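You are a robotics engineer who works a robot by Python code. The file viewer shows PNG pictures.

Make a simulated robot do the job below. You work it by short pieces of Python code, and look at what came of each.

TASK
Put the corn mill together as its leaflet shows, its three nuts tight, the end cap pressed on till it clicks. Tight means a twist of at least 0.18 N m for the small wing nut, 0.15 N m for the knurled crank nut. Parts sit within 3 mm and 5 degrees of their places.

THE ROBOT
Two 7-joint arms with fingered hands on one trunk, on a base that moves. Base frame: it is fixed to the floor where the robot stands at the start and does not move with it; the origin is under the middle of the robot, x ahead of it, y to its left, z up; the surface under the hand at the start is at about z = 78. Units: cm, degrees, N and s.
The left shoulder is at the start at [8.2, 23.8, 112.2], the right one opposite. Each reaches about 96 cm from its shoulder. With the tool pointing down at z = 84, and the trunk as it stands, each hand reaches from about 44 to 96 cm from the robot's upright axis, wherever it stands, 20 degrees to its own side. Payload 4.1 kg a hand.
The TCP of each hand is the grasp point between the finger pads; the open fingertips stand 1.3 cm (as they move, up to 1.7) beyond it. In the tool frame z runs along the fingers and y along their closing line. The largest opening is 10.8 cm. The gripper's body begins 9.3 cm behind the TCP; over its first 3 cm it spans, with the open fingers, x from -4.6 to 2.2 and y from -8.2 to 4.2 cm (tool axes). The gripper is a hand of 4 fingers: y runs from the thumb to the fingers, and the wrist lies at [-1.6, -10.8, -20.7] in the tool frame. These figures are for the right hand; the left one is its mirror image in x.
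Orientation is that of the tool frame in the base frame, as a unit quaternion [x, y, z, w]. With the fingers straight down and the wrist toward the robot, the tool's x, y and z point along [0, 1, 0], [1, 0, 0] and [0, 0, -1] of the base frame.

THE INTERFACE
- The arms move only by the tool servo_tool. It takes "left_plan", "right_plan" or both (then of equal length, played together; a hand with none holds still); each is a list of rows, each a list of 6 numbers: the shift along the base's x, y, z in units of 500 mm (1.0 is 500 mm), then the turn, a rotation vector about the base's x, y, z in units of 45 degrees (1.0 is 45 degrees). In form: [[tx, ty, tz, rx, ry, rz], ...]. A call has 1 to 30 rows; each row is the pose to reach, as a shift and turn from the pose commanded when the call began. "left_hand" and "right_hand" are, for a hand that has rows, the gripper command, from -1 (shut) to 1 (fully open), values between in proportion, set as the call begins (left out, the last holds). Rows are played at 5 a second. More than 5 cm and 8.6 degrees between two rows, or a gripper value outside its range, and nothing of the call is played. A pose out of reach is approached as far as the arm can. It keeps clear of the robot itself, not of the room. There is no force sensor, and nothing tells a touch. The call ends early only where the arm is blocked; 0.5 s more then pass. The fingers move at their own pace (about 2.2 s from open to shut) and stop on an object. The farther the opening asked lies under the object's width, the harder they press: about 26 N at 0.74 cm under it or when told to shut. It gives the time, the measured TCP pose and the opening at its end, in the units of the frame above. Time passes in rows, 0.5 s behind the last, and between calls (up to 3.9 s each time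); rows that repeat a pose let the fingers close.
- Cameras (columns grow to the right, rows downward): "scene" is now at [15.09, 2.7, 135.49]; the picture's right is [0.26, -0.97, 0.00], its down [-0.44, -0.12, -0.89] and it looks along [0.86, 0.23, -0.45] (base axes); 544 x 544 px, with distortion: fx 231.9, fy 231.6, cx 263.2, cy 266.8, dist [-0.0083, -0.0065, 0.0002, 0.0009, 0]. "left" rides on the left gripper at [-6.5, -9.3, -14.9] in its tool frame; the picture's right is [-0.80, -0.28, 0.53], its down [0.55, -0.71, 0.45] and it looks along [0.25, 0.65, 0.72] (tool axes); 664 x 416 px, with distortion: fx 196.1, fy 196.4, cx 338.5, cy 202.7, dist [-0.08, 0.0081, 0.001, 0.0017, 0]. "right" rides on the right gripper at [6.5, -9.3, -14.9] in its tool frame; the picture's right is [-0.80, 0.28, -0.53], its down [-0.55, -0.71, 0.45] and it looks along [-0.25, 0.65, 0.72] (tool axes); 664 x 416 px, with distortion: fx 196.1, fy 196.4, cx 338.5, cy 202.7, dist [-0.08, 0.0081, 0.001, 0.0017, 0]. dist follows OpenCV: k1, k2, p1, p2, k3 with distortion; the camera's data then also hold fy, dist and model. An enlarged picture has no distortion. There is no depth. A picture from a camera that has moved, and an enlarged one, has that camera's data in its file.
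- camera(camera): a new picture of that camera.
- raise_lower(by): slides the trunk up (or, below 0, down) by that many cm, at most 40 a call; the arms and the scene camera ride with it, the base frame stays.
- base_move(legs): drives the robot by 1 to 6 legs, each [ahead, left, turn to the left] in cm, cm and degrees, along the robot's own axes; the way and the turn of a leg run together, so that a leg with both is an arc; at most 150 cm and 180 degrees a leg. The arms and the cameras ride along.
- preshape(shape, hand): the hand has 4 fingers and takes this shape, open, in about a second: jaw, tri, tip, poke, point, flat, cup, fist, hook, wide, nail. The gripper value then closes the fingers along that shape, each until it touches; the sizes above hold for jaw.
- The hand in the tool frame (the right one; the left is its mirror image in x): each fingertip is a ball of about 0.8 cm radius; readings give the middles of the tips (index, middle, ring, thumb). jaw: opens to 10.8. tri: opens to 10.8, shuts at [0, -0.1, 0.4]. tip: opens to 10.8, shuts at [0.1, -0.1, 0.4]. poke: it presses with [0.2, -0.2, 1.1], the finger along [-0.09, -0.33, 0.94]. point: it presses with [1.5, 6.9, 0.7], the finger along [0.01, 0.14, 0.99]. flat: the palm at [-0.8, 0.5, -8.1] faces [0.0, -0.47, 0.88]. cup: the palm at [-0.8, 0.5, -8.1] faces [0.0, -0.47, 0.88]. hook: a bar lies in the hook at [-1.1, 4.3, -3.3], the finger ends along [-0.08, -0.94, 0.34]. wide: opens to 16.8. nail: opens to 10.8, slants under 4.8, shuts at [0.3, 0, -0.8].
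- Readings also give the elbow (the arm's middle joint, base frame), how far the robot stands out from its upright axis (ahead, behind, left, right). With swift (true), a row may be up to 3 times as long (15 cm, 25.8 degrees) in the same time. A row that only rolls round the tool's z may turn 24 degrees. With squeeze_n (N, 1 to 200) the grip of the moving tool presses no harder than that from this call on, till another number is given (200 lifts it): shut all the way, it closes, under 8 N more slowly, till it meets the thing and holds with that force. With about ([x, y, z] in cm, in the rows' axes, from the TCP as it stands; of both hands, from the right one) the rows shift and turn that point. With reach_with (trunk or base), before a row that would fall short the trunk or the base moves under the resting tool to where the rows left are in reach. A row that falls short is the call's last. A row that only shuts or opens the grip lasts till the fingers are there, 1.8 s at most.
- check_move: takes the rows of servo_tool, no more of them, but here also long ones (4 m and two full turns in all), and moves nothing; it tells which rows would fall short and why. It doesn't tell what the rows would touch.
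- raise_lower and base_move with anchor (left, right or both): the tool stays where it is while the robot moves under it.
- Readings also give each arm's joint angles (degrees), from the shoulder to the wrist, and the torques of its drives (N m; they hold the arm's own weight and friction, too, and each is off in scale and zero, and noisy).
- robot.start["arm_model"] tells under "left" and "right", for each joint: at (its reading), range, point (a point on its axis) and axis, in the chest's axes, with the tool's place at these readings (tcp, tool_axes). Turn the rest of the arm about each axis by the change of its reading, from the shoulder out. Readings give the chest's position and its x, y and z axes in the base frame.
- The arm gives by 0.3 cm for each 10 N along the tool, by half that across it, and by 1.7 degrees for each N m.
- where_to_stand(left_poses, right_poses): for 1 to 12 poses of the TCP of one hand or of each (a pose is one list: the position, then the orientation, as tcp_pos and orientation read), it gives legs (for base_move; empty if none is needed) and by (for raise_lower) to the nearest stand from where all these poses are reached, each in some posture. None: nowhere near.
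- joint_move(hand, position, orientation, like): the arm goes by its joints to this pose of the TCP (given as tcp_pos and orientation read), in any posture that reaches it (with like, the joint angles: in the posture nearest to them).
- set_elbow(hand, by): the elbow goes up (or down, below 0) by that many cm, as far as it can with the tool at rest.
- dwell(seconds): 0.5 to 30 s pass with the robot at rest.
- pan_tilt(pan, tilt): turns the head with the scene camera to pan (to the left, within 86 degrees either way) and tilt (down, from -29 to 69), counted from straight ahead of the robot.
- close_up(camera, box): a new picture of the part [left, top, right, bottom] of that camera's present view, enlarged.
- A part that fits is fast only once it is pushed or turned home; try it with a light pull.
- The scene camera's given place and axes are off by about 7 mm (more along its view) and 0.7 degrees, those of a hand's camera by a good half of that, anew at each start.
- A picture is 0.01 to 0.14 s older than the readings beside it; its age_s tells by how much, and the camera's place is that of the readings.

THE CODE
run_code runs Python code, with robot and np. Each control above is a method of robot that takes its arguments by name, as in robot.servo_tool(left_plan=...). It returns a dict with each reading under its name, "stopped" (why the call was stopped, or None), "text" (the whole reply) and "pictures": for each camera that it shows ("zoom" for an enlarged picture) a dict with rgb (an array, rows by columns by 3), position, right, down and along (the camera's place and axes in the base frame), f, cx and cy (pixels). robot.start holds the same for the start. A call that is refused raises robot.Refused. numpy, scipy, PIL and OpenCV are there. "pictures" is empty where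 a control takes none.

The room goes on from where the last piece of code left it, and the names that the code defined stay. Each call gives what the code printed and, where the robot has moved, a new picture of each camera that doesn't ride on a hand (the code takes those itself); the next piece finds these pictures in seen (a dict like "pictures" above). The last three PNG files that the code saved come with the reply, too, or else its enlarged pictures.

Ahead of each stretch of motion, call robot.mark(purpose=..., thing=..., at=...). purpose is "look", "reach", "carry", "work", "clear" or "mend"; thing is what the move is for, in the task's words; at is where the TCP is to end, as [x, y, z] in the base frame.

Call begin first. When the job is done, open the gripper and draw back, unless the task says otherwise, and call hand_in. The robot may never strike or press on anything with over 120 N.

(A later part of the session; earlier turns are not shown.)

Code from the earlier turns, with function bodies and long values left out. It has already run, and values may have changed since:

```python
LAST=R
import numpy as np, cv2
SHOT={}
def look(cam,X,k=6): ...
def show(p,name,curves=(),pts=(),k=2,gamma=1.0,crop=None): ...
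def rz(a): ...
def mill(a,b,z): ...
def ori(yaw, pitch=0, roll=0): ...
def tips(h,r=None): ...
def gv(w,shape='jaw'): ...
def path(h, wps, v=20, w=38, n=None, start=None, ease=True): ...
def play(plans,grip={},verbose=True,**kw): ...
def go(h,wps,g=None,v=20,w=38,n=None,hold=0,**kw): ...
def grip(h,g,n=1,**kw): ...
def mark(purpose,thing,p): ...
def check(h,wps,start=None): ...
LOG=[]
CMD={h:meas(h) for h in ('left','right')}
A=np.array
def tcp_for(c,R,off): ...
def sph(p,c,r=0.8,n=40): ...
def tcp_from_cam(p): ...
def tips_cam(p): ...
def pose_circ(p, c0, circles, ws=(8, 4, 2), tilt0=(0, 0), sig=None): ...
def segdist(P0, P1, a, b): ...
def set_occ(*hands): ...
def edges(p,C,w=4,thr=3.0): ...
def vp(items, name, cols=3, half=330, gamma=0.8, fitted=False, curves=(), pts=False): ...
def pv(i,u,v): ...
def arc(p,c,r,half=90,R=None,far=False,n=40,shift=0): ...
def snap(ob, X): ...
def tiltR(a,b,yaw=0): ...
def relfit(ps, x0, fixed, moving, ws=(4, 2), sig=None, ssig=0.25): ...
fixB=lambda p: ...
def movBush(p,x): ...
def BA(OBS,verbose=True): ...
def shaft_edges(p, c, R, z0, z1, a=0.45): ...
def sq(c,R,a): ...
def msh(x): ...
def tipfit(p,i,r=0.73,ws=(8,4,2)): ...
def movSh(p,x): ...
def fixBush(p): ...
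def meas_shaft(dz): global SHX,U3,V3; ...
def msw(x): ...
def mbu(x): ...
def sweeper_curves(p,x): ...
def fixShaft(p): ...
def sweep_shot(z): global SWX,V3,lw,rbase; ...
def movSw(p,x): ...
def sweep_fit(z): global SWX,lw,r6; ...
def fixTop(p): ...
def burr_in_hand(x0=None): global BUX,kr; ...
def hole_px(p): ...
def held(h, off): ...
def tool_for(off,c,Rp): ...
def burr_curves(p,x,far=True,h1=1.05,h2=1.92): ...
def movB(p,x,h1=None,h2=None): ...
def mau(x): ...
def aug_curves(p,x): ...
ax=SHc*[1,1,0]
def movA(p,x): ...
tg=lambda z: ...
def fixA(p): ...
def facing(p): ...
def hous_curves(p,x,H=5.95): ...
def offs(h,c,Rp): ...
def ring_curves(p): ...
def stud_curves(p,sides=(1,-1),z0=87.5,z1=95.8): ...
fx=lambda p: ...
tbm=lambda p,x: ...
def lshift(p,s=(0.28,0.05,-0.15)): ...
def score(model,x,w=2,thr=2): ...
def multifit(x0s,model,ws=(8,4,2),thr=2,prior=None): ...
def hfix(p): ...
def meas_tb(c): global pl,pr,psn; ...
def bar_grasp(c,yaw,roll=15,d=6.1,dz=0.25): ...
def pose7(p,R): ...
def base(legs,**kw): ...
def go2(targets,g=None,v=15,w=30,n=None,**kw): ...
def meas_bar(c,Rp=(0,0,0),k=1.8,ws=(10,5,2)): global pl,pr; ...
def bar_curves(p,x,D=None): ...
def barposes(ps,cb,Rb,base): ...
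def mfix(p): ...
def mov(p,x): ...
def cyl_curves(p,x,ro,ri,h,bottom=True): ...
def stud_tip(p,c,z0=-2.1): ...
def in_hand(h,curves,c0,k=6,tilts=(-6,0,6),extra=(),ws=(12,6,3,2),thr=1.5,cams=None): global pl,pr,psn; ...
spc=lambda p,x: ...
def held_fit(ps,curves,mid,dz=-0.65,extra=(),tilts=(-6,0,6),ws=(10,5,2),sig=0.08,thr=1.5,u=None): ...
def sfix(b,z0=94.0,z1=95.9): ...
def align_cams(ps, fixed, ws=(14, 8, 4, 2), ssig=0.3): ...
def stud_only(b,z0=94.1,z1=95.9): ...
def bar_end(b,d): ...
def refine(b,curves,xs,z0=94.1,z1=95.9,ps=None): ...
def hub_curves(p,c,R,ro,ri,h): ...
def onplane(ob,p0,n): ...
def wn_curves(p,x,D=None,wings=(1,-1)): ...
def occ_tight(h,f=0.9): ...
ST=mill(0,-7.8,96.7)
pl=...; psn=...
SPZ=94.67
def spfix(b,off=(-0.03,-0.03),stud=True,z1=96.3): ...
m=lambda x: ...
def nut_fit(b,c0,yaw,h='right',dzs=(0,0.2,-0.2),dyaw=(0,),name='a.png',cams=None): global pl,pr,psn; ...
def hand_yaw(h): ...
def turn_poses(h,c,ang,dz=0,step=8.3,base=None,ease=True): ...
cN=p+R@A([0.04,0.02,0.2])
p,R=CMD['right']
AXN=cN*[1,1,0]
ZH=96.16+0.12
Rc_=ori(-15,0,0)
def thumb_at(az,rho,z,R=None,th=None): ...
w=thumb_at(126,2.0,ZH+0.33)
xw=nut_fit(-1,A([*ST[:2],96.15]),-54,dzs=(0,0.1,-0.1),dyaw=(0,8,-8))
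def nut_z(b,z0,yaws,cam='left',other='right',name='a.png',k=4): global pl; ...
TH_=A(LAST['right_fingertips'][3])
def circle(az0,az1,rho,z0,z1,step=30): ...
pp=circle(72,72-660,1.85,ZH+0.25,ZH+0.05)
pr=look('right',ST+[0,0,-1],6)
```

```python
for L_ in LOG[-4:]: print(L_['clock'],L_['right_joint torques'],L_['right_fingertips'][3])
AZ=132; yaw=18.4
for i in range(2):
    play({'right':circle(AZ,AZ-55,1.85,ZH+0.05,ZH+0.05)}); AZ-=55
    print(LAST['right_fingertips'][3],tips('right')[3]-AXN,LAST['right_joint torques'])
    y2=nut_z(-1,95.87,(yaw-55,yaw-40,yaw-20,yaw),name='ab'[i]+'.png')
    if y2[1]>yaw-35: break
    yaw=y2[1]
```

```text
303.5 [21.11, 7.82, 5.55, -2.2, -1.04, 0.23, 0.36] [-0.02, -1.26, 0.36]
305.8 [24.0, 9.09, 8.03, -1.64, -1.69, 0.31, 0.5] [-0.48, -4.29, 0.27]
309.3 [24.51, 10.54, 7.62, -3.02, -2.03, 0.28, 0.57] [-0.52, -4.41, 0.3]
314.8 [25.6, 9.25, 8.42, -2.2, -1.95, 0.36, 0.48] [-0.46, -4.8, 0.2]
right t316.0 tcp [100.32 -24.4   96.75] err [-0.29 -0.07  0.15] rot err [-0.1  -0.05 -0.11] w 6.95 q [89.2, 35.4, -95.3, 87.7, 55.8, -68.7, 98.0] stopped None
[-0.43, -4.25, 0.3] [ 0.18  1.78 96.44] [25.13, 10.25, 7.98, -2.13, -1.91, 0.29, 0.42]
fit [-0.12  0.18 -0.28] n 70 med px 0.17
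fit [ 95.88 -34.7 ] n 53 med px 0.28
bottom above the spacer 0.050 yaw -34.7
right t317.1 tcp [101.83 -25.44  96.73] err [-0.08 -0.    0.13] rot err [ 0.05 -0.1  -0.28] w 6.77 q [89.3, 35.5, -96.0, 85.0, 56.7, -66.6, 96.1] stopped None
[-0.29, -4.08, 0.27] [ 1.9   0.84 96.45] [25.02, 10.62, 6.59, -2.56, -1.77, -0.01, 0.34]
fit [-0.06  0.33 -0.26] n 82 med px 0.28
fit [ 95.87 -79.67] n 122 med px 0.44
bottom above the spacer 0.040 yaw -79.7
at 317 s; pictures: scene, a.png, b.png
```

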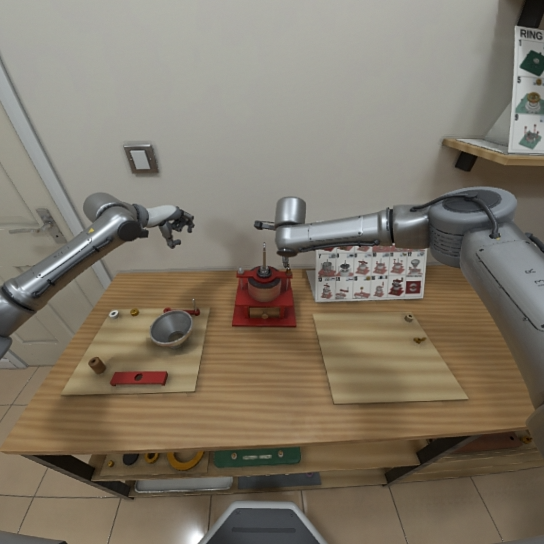

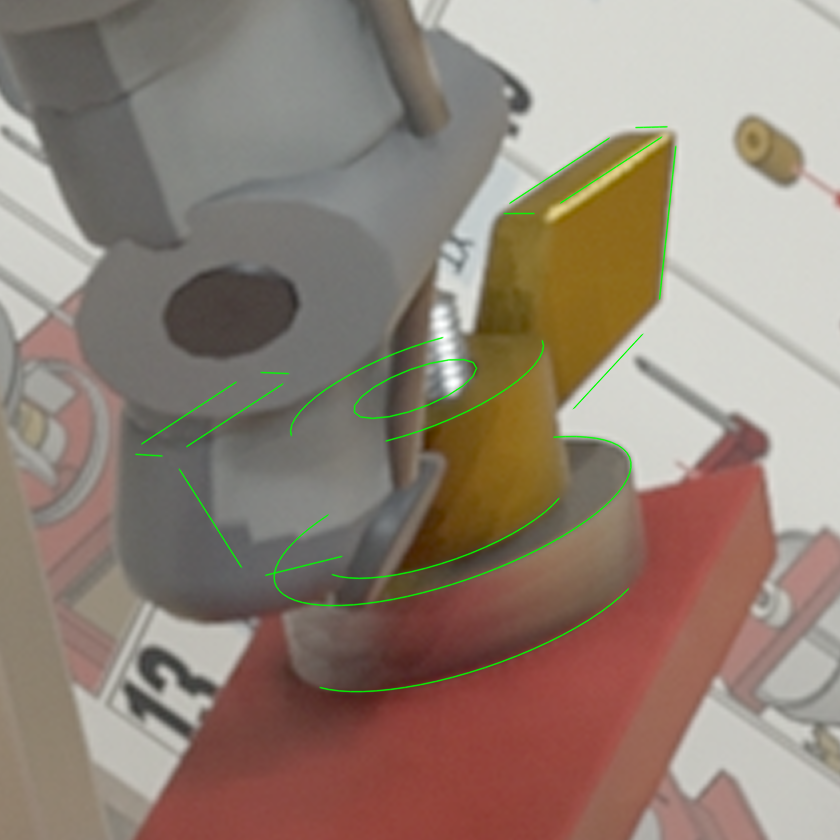

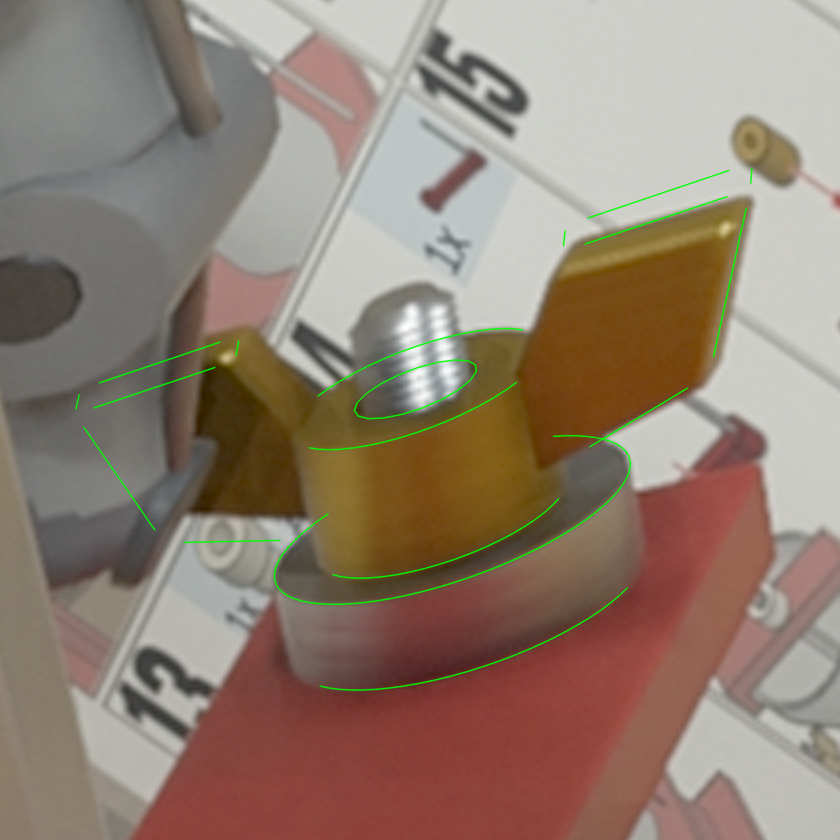

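```python
y2=nut_z(-1,95.86,(-95,-102,-110),name='b.png')
ny=y2[1]+180; print(ny)
ZH=95.86+0.12
def pinch_pose(yaw,z=None,dz=0,h='right'):
    R=ori(yaw,0,0); return (tcp_for(AXN+[0,0,(ZH if z is None else z)-0.15+dz],R,[0,-0.05,0.38]),R)
p,R=CMD['right']
wps=[(p+[0.1,0.2,1.7],R),pinch_pose(ny,dz=2.2),pinch_pose(ny)]
r=check('right',wps+[pinch_pose(-55)])
if 'every row' in r['text'] and 70<ny<100:
    mark('reach','wing nut',wps[-1][0])
    a=path('right',wps[:1],n=2); b=path('right',wps[1:2],w=75,start=a[-1]); print(len(b))
    play({'right':a})
    play({'right':b+path('right',wps[2:],n=3,start=b[-1])},{'right':gv(3.0)})
    pr=look('right',ST+[0,0,-1],6); psn=look('scene',ST+[0,0,-1],6); pl=look('left',ST+[0,0,-1],6)
    vp([(pr,ST+[0,0,-1],1.6),(psn,ST+[0,0,-1],5),(pl,ST+[0,0,-1],3)],'a.png',half=330)
    print(LAST['right_fingertips'],LAST['right_joint torques'])
```

```text
fit [-0.08  0.37 -0.23] n 82 med px 0.26
fit [ 95.88 -97.97] n 116 med px 0.45
bottom above the spacer 0.047 yaw -98.0
82.0337972264321
11 rows: every row is in reach
right fingertips at the last pose, as now bent (base frame): [[102.6, 10.1, 95.8], [101.5, 8.4, 95.9], [96.5, 9.7, 102.3], [95.0, 13.5, 96.0]]
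8
right t317.9 tcp [101.97 -25.16  98.38] err [-0.04  0.08  0.08] rot err [-0.05 -0.15 -0.11] w 7.04 q [90.5, 35.8, -95.0, 85.0, 58.0, -67.6, 94.9] stopped None
Traceback (most recent call last):
  File "code170", line 13, in <module>
    play({'right':b+path('right',wps[2:],n=3,start=b[-1])},{'right':gv(3.0)})
    ~~~~^^^^^^^^^^^^^^^^^^^^^^^^^^^^^^^^^^^^^^^^^^^^^^^^^^^^^^^^^^^^^^^^^^^^^
Refused: row 2 steps farther than a row can; nothing moved
at 318 s; pictures: scene, b.png
```

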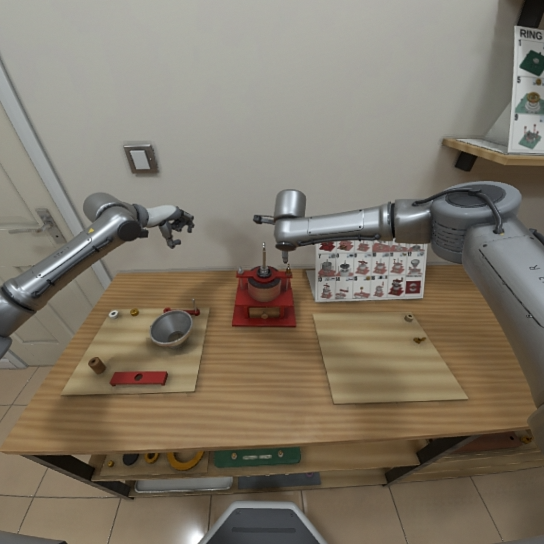

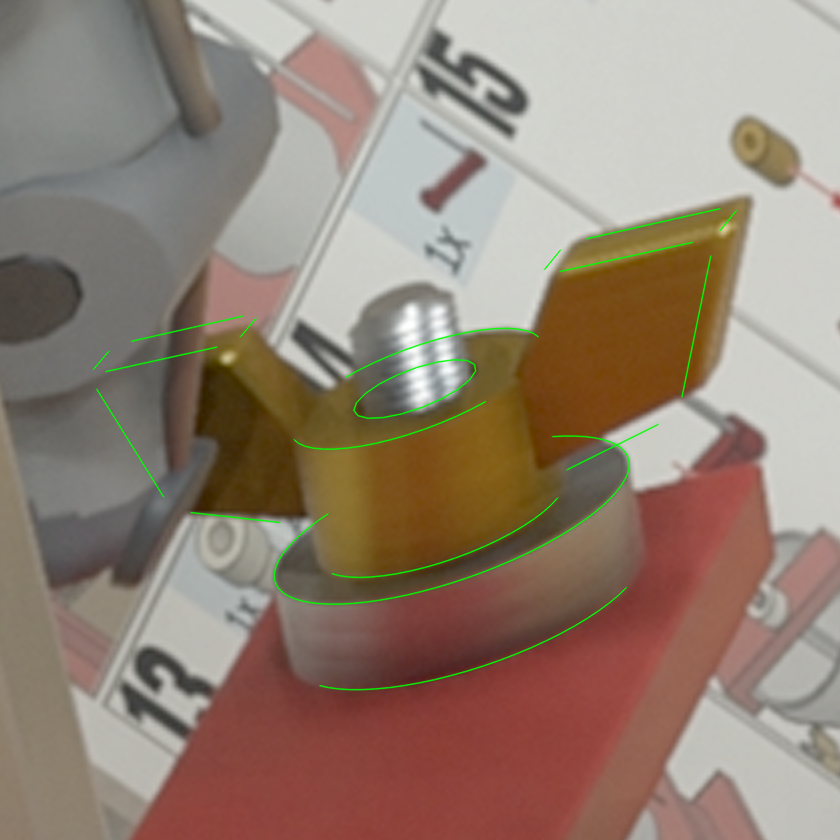

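```python
ny=84
wps=[pinch_pose(ny,dz=2.2),pinch_pose(ny)]
b=path('right',wps[:1],w=42)
play({'right':b+path('right',wps[1:],n=3,start=b[-1])},{'right':gv(3.0)})
def three(c,name='a.png',ks=(1.6,5,3),curves=()):
    global pr,pl,psn
    pr=look('right',c,6); psn=look('scene',c,6); pl=look('left',c,6)
    vp([(pr,c,ks[0]),(psn,c,ks[1]),(pl,c,ks[2])],name,half=330,curves=curves)
three(ST+[0,0,-1])
print(LAST['right_fingertips'],LAST['right_joint torques'])
def nut_in_hand(h,b,z,yaws):
    p=pr if h=='right' else pl; occ_tight(h); S=mill(0,7.8*b,0)
    x=multifit([[S[0]+dx,S[1]+dy,a] for a in yaws for dx,dy in ((0,0),(.12,.12),(-.12,-.12),(.12,-.12),(-.12,.12))],lambda y:[(p,c) for c in wn_curves(p,[y[0],y[1],z,0,0,y[2]])],ws=(8,4,2),thr=1.5)
    tp,Rc=tcp_from_cam(p); e=Rc.T@(A([x[0],x[1],z])-tp); hy=np.degrees(np.arctan2(Rc[1,1],Rc[0,1]))
    print('nut in tool',e,'nut yaw %.1f hand yaw %.1f'%(x[2],hy)); return x,e
x_,e=nut_in_hand('right',-1,95.97,(ny-8,ny,ny+8))
```

```text
right t321.6 tcp [ 95.85 -25.52  96.32] err [-0.08 -0.07  0.11] rot err [-0.22  0.05 -0.31] w 3.06 q [81.8, 42.0, -77.0, 75.8, 115.7, -54.8, -43.2] stopped None
[[0.95, 2.25, 0.34], [-0.95, 2.36, 0.43], [-2.76, -0.74, -5.98], [-0.1, -2.33, 0.28]] [24.54, 9.47, 8.28, -1.47, -0.61, 1.04, 0.42]
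fit [ 96.02 -25.44  85.84] n 145 med px 0.54
nut in tool [-0.01 -0.    0.3 ] nut yaw 85.8 hand yaw 83.8
at 322 s; pictures: scene, a.png
```

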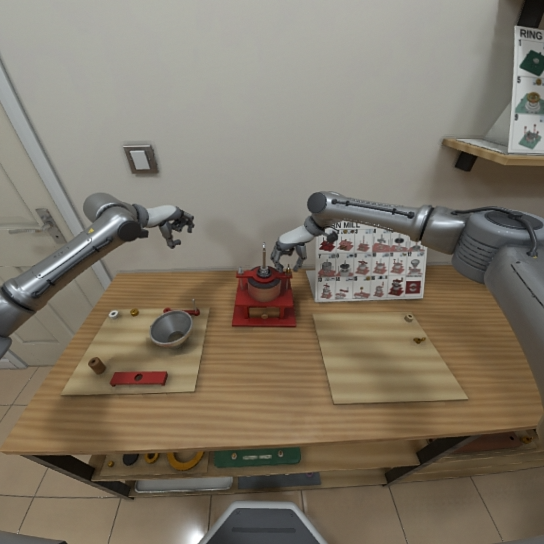

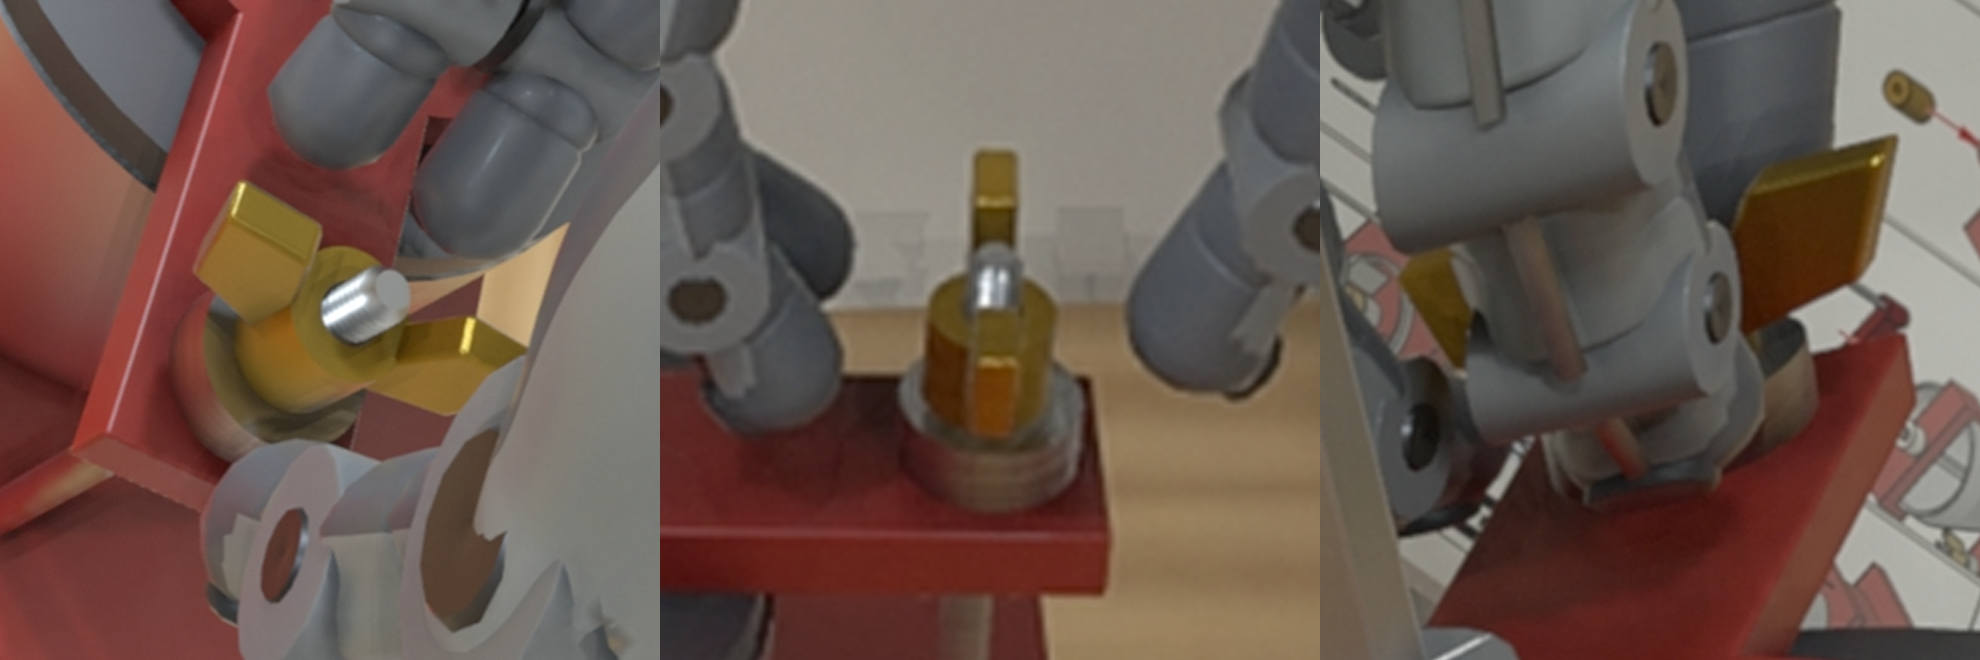

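```python
p,R=CMD['right']
play({'right':[(p+[0,0,-0.12],R)]},{'right':-1},squeeze_n=18)
print(LAST['right_fingertips'],LAST['right_joint torques'])
tpz=turn_poses('right',AXN,-65)
mark('work','wing nut',tpz[-1][0])
play({'right':tpz})
print(LAST['right_fingertips'],LAST['right_joint torques'])
three(ST+[0,0,-1])
x_,e=nut_in_hand('right',-1,95.97,(20,30,40,50,60))
```

```text
right t322.2 tcp [ 95.89 -25.58  96.18] err [-0.04 -0.13  0.09] rot err [-0.22  0.05 -0.31] w 2.09 q [81.7, 42.0, -77.0, 75.7, 115.6, -54.8, -43.3] stopped None
[[1.0, 1.55, 0.52], [-1.06, 1.73, 0.41], [-2.76, -0.74, -5.98], [-0.04, -1.95, 0.34]] [25.65, 9.58, 7.86, 0.18, -0.5, 0.85, 0.43]
right t324.6 tcp [ 95.9  -25.44  96.15] err [-0.07  0.03  0.06] rot err [ 0.08 -0.24  0.22] w 0.38 q [85.8, 47.2, -94.9, 100.6, 52.6, -48.4, 71.4] stopped None
[[0.8, 0.48, 0.42], [-0.98, 0.77, 0.42], [-2.71, -0.44, -7.1], [0.04, -1.26, 0.22]] [24.16, 10.9, 8.23, -3.8, -1.95, 0.04, 0.33]
fit [ 95.84 -25.44  32.17] n 53 med px 0.64
nut in tool [-0.09 -0.02  0.02] nut yaw 32.2 hand yaw 19.2
at 325 s; pictures: scene, a.png
```

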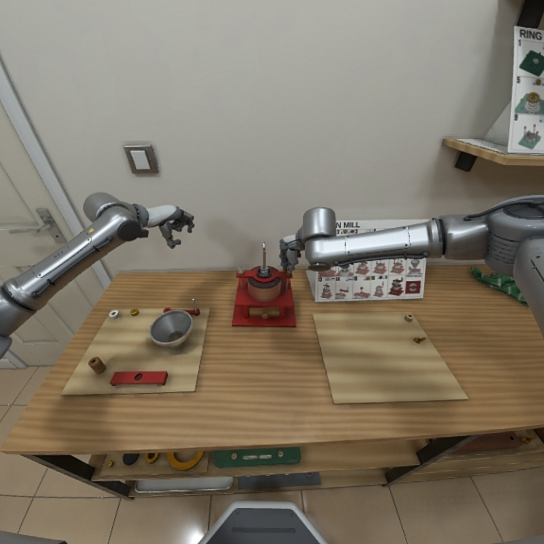

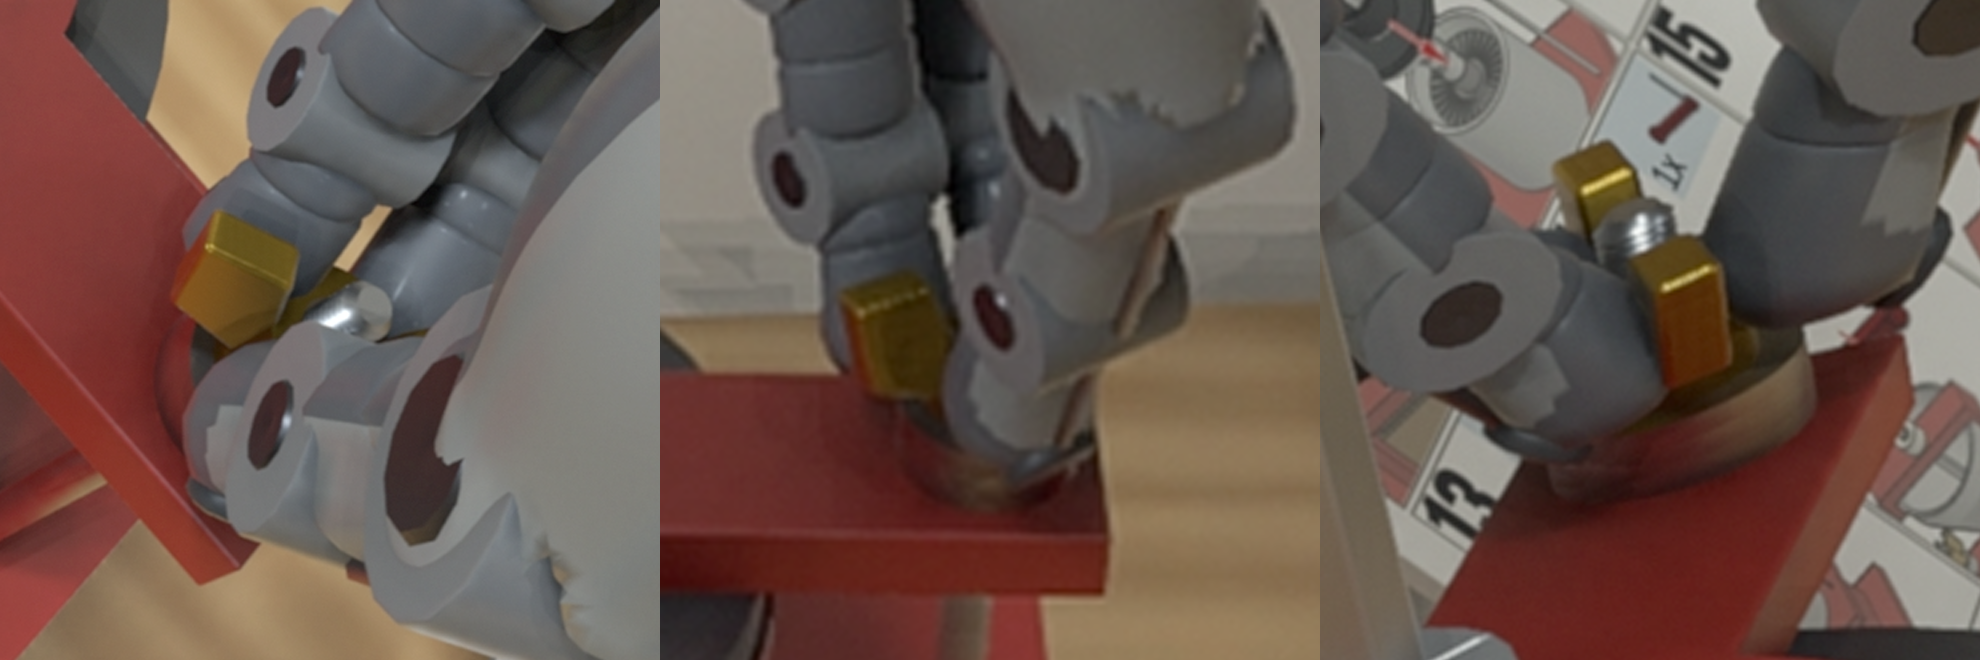

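```python
tpz=turn_poses('right',AXN,-72)
mark('work','wing nut',tpz[-1][0])
play({'right':tpz})
print(LAST['right_fingertips'],LAST['right_joint torques'])
three(ST+[0,0,-1])
x_,e=nut_in_hand('right',-1,95.97,(-50,-40,-30,-20,-10,0))
y2=nut_z(-1,95.84,(x_[2],x_[2]+8,x_[2]-8),name='b.png')
show(look('left',ax+[0,0,94],3),'c.png',k=2)
```

```text
right t327.1 tcp [ 95.97 -25.58  96.07] err [ 0.02 -0.05 -0.02] rot err [ 0.05 -0.34  0.07] w 0.36 q [87.8, 30.0, -90.4, 87.7, 63.2, -95.9, 130.3] stopped None
[[0.85, 0.41, 0.36], [-0.94, 0.81, 0.41], [-2.71, -0.44, -7.1], [0.04, -1.26, 0.22]] [23.49, 9.58, 6.86, -1.42, -1.18, -1.01, 0.25]
fit [ 96.32 -25.46  -0.25] n 44 med px 0.59
nut in tool [0.16 0.07 0.21] nut yaw -0.2 hand yaw -53.0
fit [-0.02  0.23 -0.32] n 53 med px 0.20
fit [95.68 -9.79] n 40 med px 0.50
bottom above the spacer -0.150 yaw -9.8
at 327 s; pictures: scene, a.png, b.png, c.png
```

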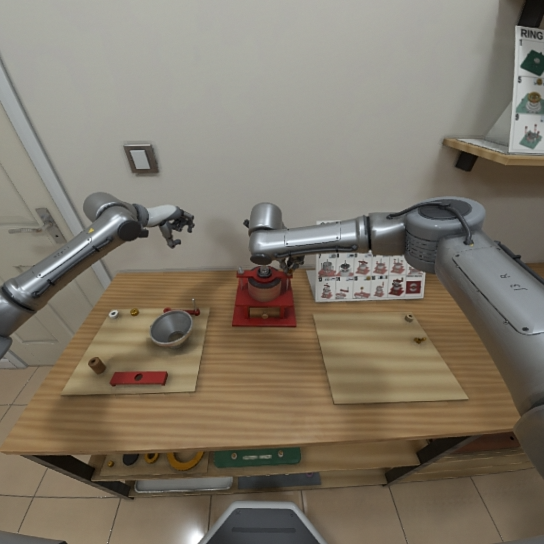

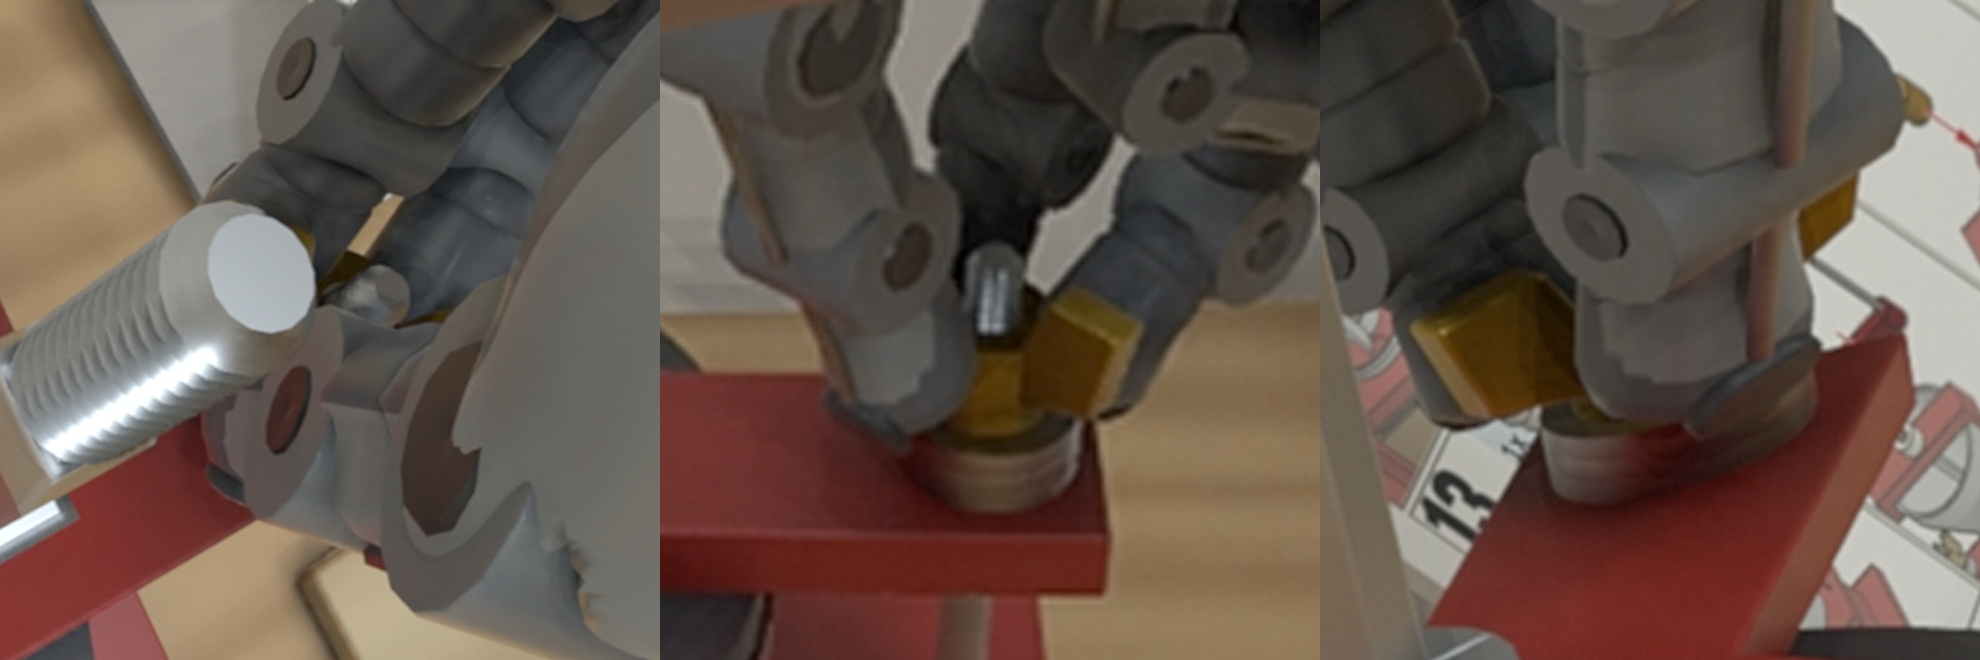

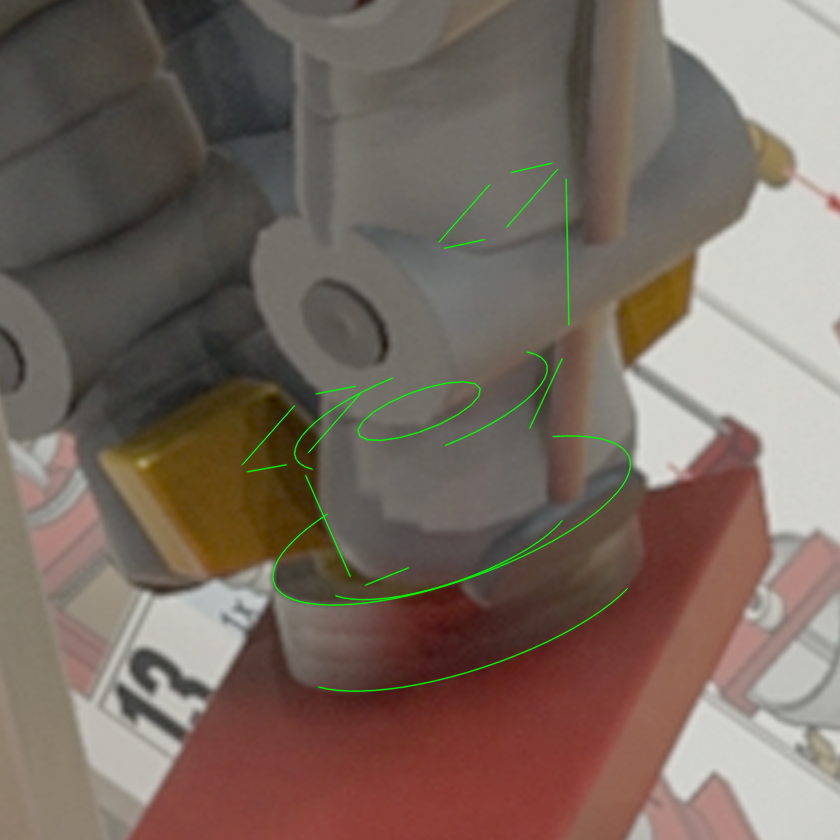

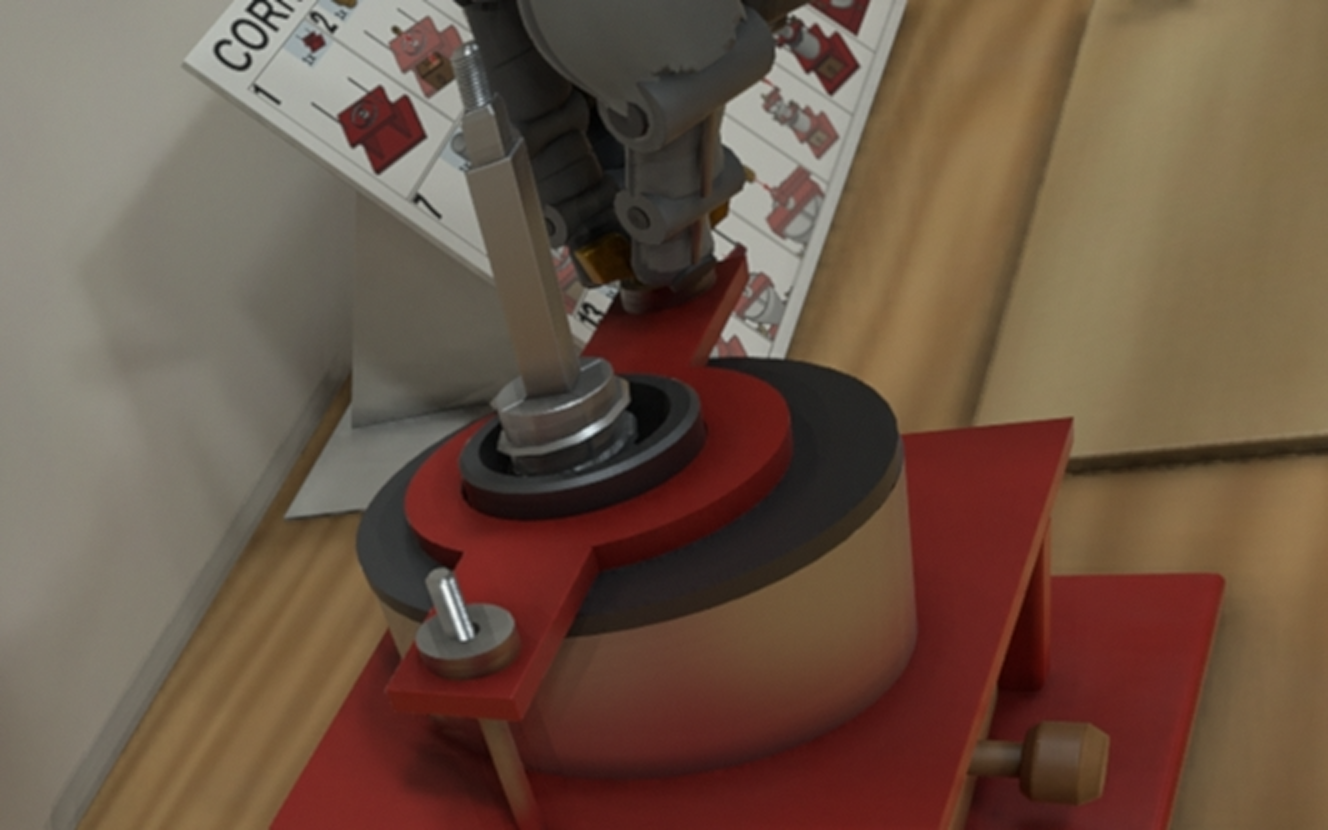

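```python
p,R=CMD['right']; Rc_=R; TH_=A([-0.3,-3.05,0.28]); ZH=95.83+0.12
w=thumb_at(120,1.95,ZH+0.2)
mark('work','wing nut',w[0])
pp=[(p+[0,0,0.05],R),(p+[0,0,0.15],R)]; pp+=path('right',[w],n=3,start=pp[-1])+circle(120,28,1.85,ZH+0.2,ZH+0.2,step=24)
play({'right':pp},{'right':gv(4.6)},squeeze_n=200)
print(LAST['right_fingertips'],tips('right')[3]-AXN,LAST['right_joint torques'])
three(ST+[0,0,-1])
y2=nut_z(-1,95.83,(-100,-90,-80,-70,-60,-50),name='b.png')
```

```text
right t330.8 tcp [ 99.54 -26.83  96.49] err [-0.09  0.05  0.06] rot err [ 0.03 -0.23  0.07] w 4.69 q [87.8, 28.4, -90.3, 78.8, 62.8, -92.7, 123.7] stopped None
[[0.96, 3.03, 0.42], [-0.98, 3.13, 0.38], [-2.71, -0.69, -5.9], [-0.32, -3.32, 0.34]] [ 1.36  1.12 96.14] [24.79, 11.28, 6.96, -1.91, -2.06, -0.02, 0.43]
fit [-0.07  0.36 -0.24] n 82 med px 0.30
fit [ 95.83 -78.28] n 111 med px 0.49
bottom above the spacer -0.003 yaw -78.3
at 331 s; pictures: scene, a.png, b.png
```

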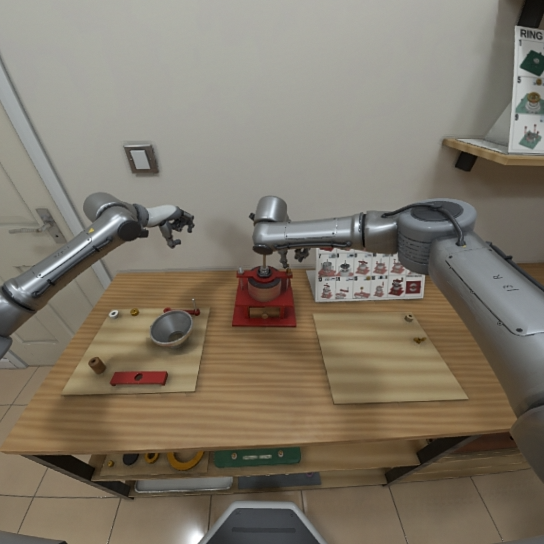

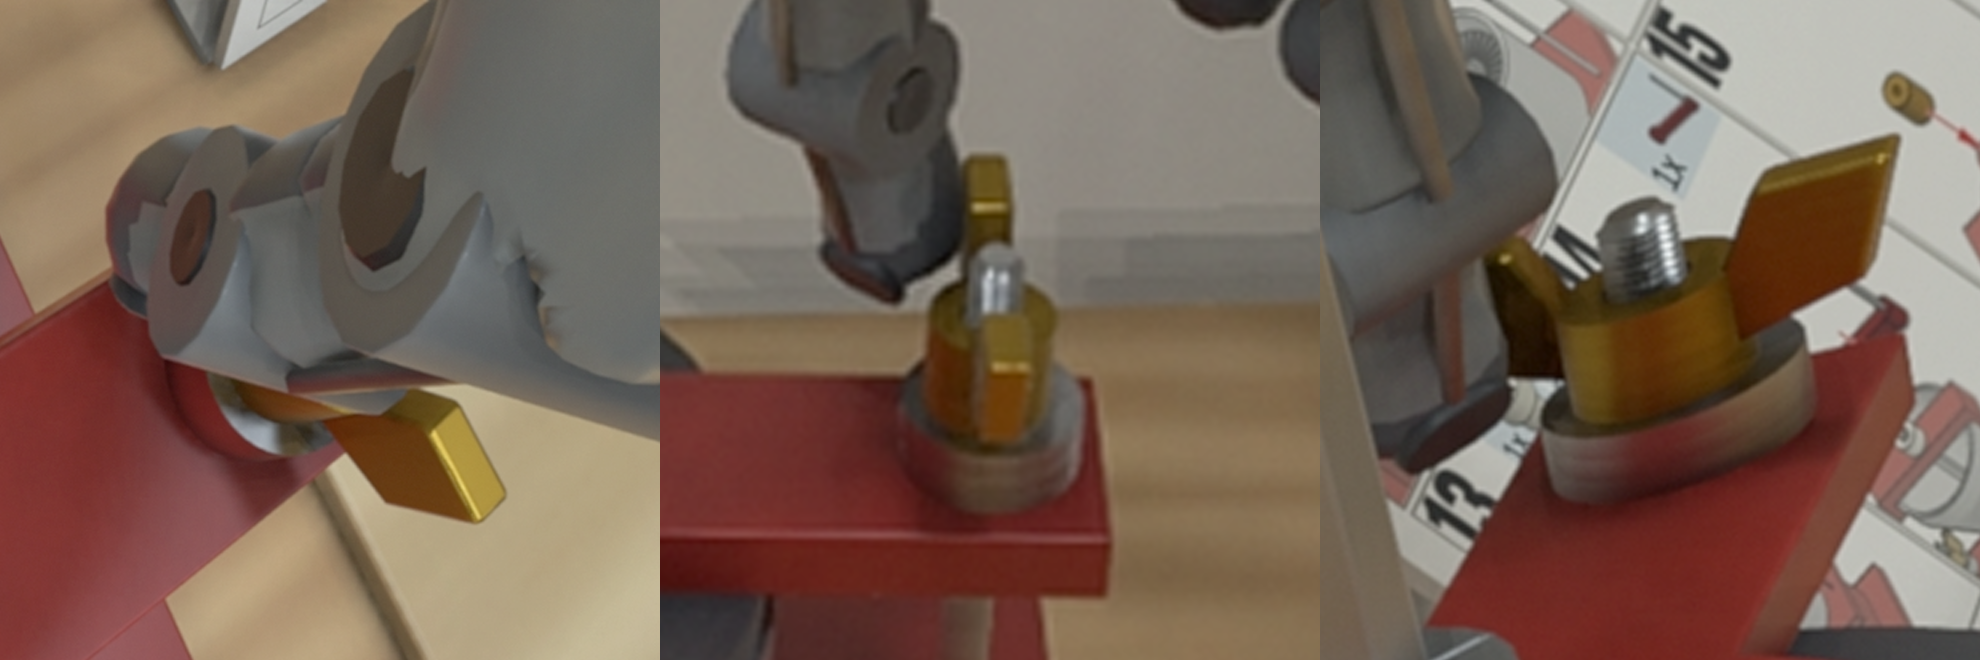

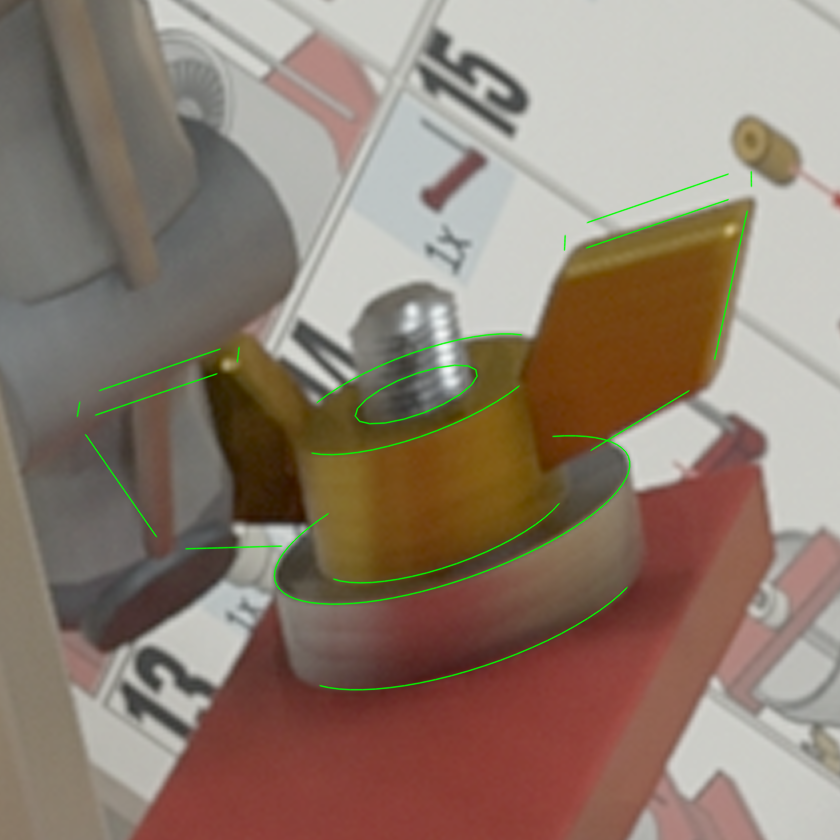

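```python
ny=88
p,R=CMD['right']
wps=[(p+[-0.4,0.3,1.7],rz(4)@R),pinch_pose(20,dz=2.2),pinch_pose(ny-4,dz=2.0),pinch_pose(ny,dz=-0.05)]
mark('reach','wing nut',wps[-1][0])
go('right',wps,g=gv(3.0),v=6,w=42)
grip('right',-1,squeeze_n=20)
print(LAST['right_fingertips'],LAST['right_joint torques'])
three(ST+[0,0,-1],'b.png')
tpz=turn_poses('right',AXN,-70)
mark('work','wing nut',tpz[-1][0])
play({'right':tpz})
print(LAST['right_fingertips'],LAST['right_joint torques'])
three(ST+[0,0,-1])
```

```text
right t335.9 tcp [ 95.92 -25.55  96.21] err [-0.01 -0.11  0.08] rot err [ 0.02  0.11 -0.15] w 3.2 q [81.2, 40.8, -75.0, 72.9, 117.4, -58.5, -48.9] stopped None
right t337.6 tcp [ 95.76 -25.48  96.19] err [-0.16 -0.04  0.06] rot err [ 0.25  0.07 -0.26] w 0.58 q [81.2, 40.9, -75.0, 73.1, 117.4, -58.5, -48.7] stopped None
[[0.88, 0.78, 0.48], [-0.88, 0.9, 0.43], [-2.66, -0.66, -6.12], [0.04, -1.36, 0.31]] [25.12, 10.06, 7.98, -0.31, -0.47, 1.06, 0.31]
right t340.1 tcp [ 95.78 -25.49  96.16] err [-0.19 -0.01  0.03] rot err [ 0.31 -0.33 -0.27] w 0.39 q [87.0, 47.2, -96.9, 100.7, 51.9, -48.0, 74.4] stopped None
[[0.87, 0.73, 0.36], [-0.91, 0.76, 0.39], [-2.7, -0.57, -7.15], [0.04, -1.36, 0.31]] [24.95, 9.77, 9.21, -3.97, -1.99, 0.64, 0.4]
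at 340 s; pictures: scene, b.png, a.png
```

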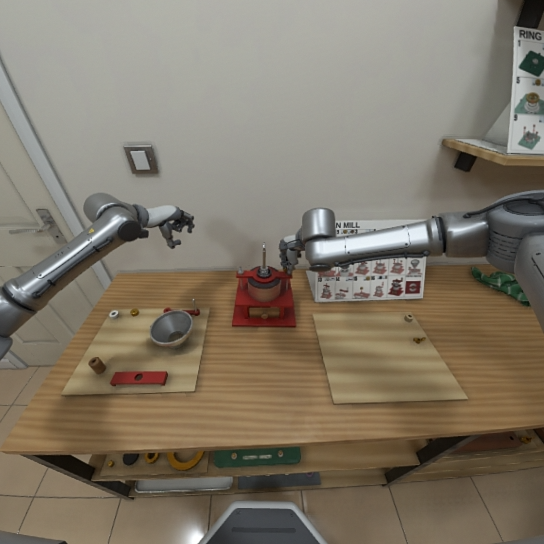

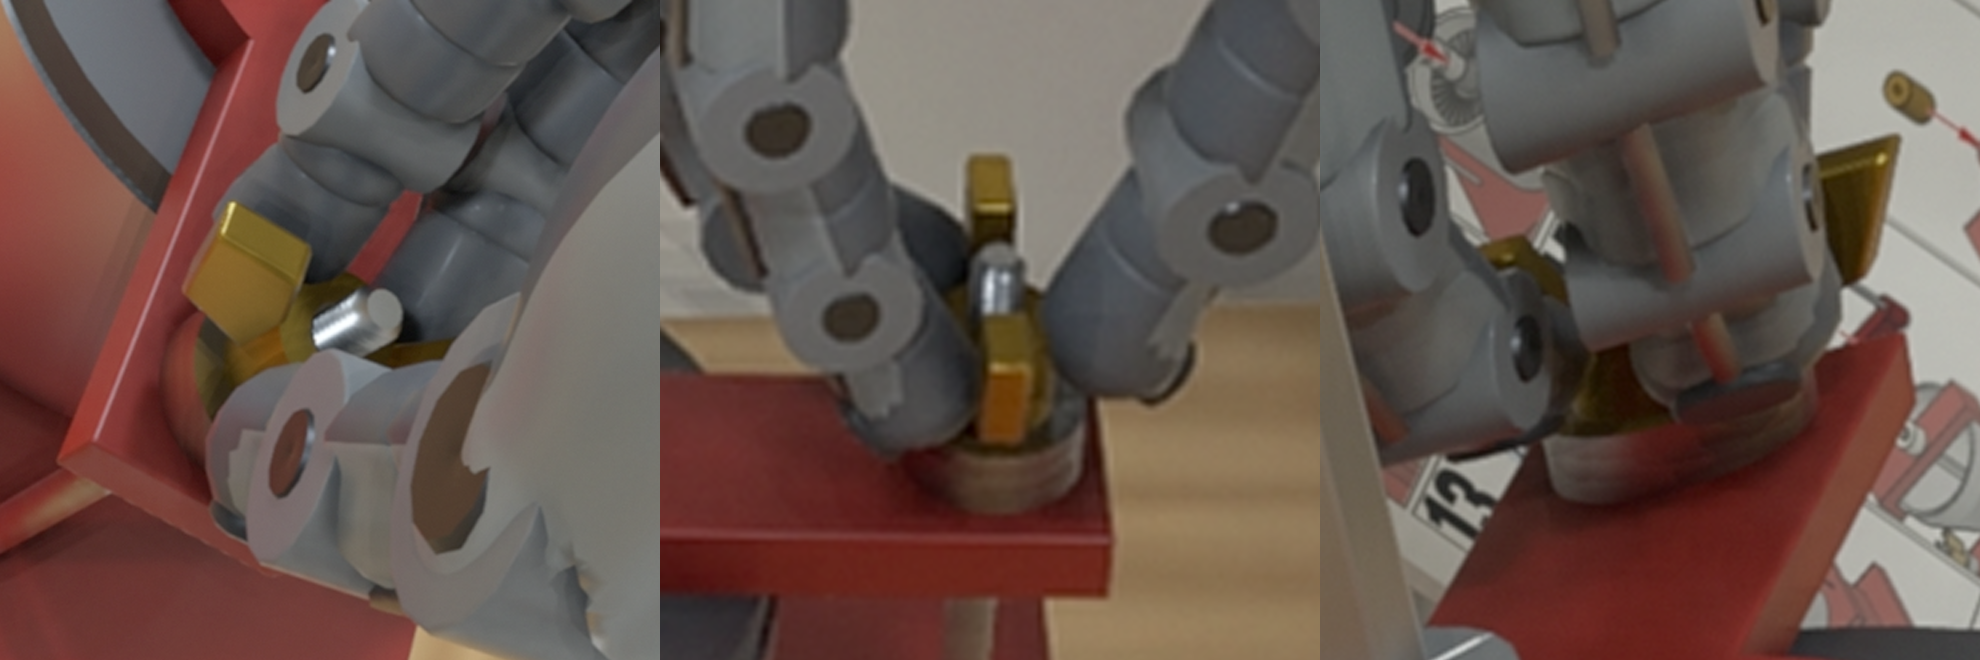

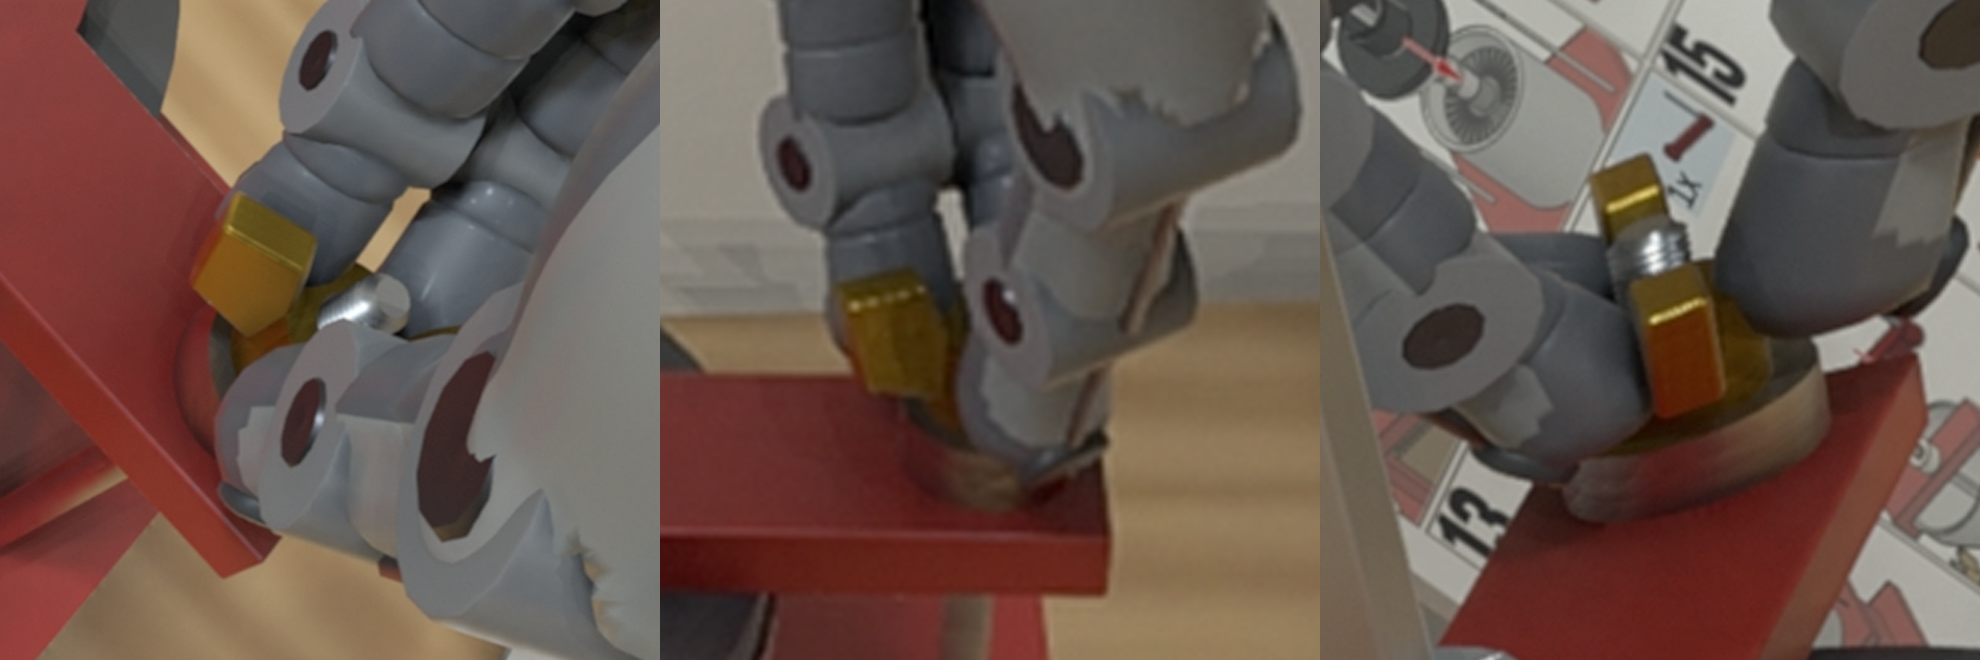

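```python
tpz=turn_poses('right',AXN,-70,dz=-0.02)
mark('work','wing nut',tpz[-1][0])
play({'right':tpz})
print(LAST['right_fingertips'],LAST['right_joint torques'])
three(ST+[0,0,-1])
zl2=look('left',mill(0,7.8,94.5),6); show(zl2,'b.png',k=2)
```

```text
right t342.6 tcp [ 95.98 -25.51  96.16] err [0.02 0.02 0.05] rot err [ 0.24 -0.08 -0.37] w 0.43 q [88.5, 30.3, -91.2, 88.1, 63.7, -94.9, 130.2] stopped None
[[0.86, 0.52, 0.34], [-1.11, 0.79, 0.36], [-2.7, -0.57, -7.15], [-0.09, -1.18, 0.3]] [23.79, 11.52, 6.06, -1.81, -1.86, -1.12, 0.35]
at 343 s; pictures: scene, a.png, b.png
```

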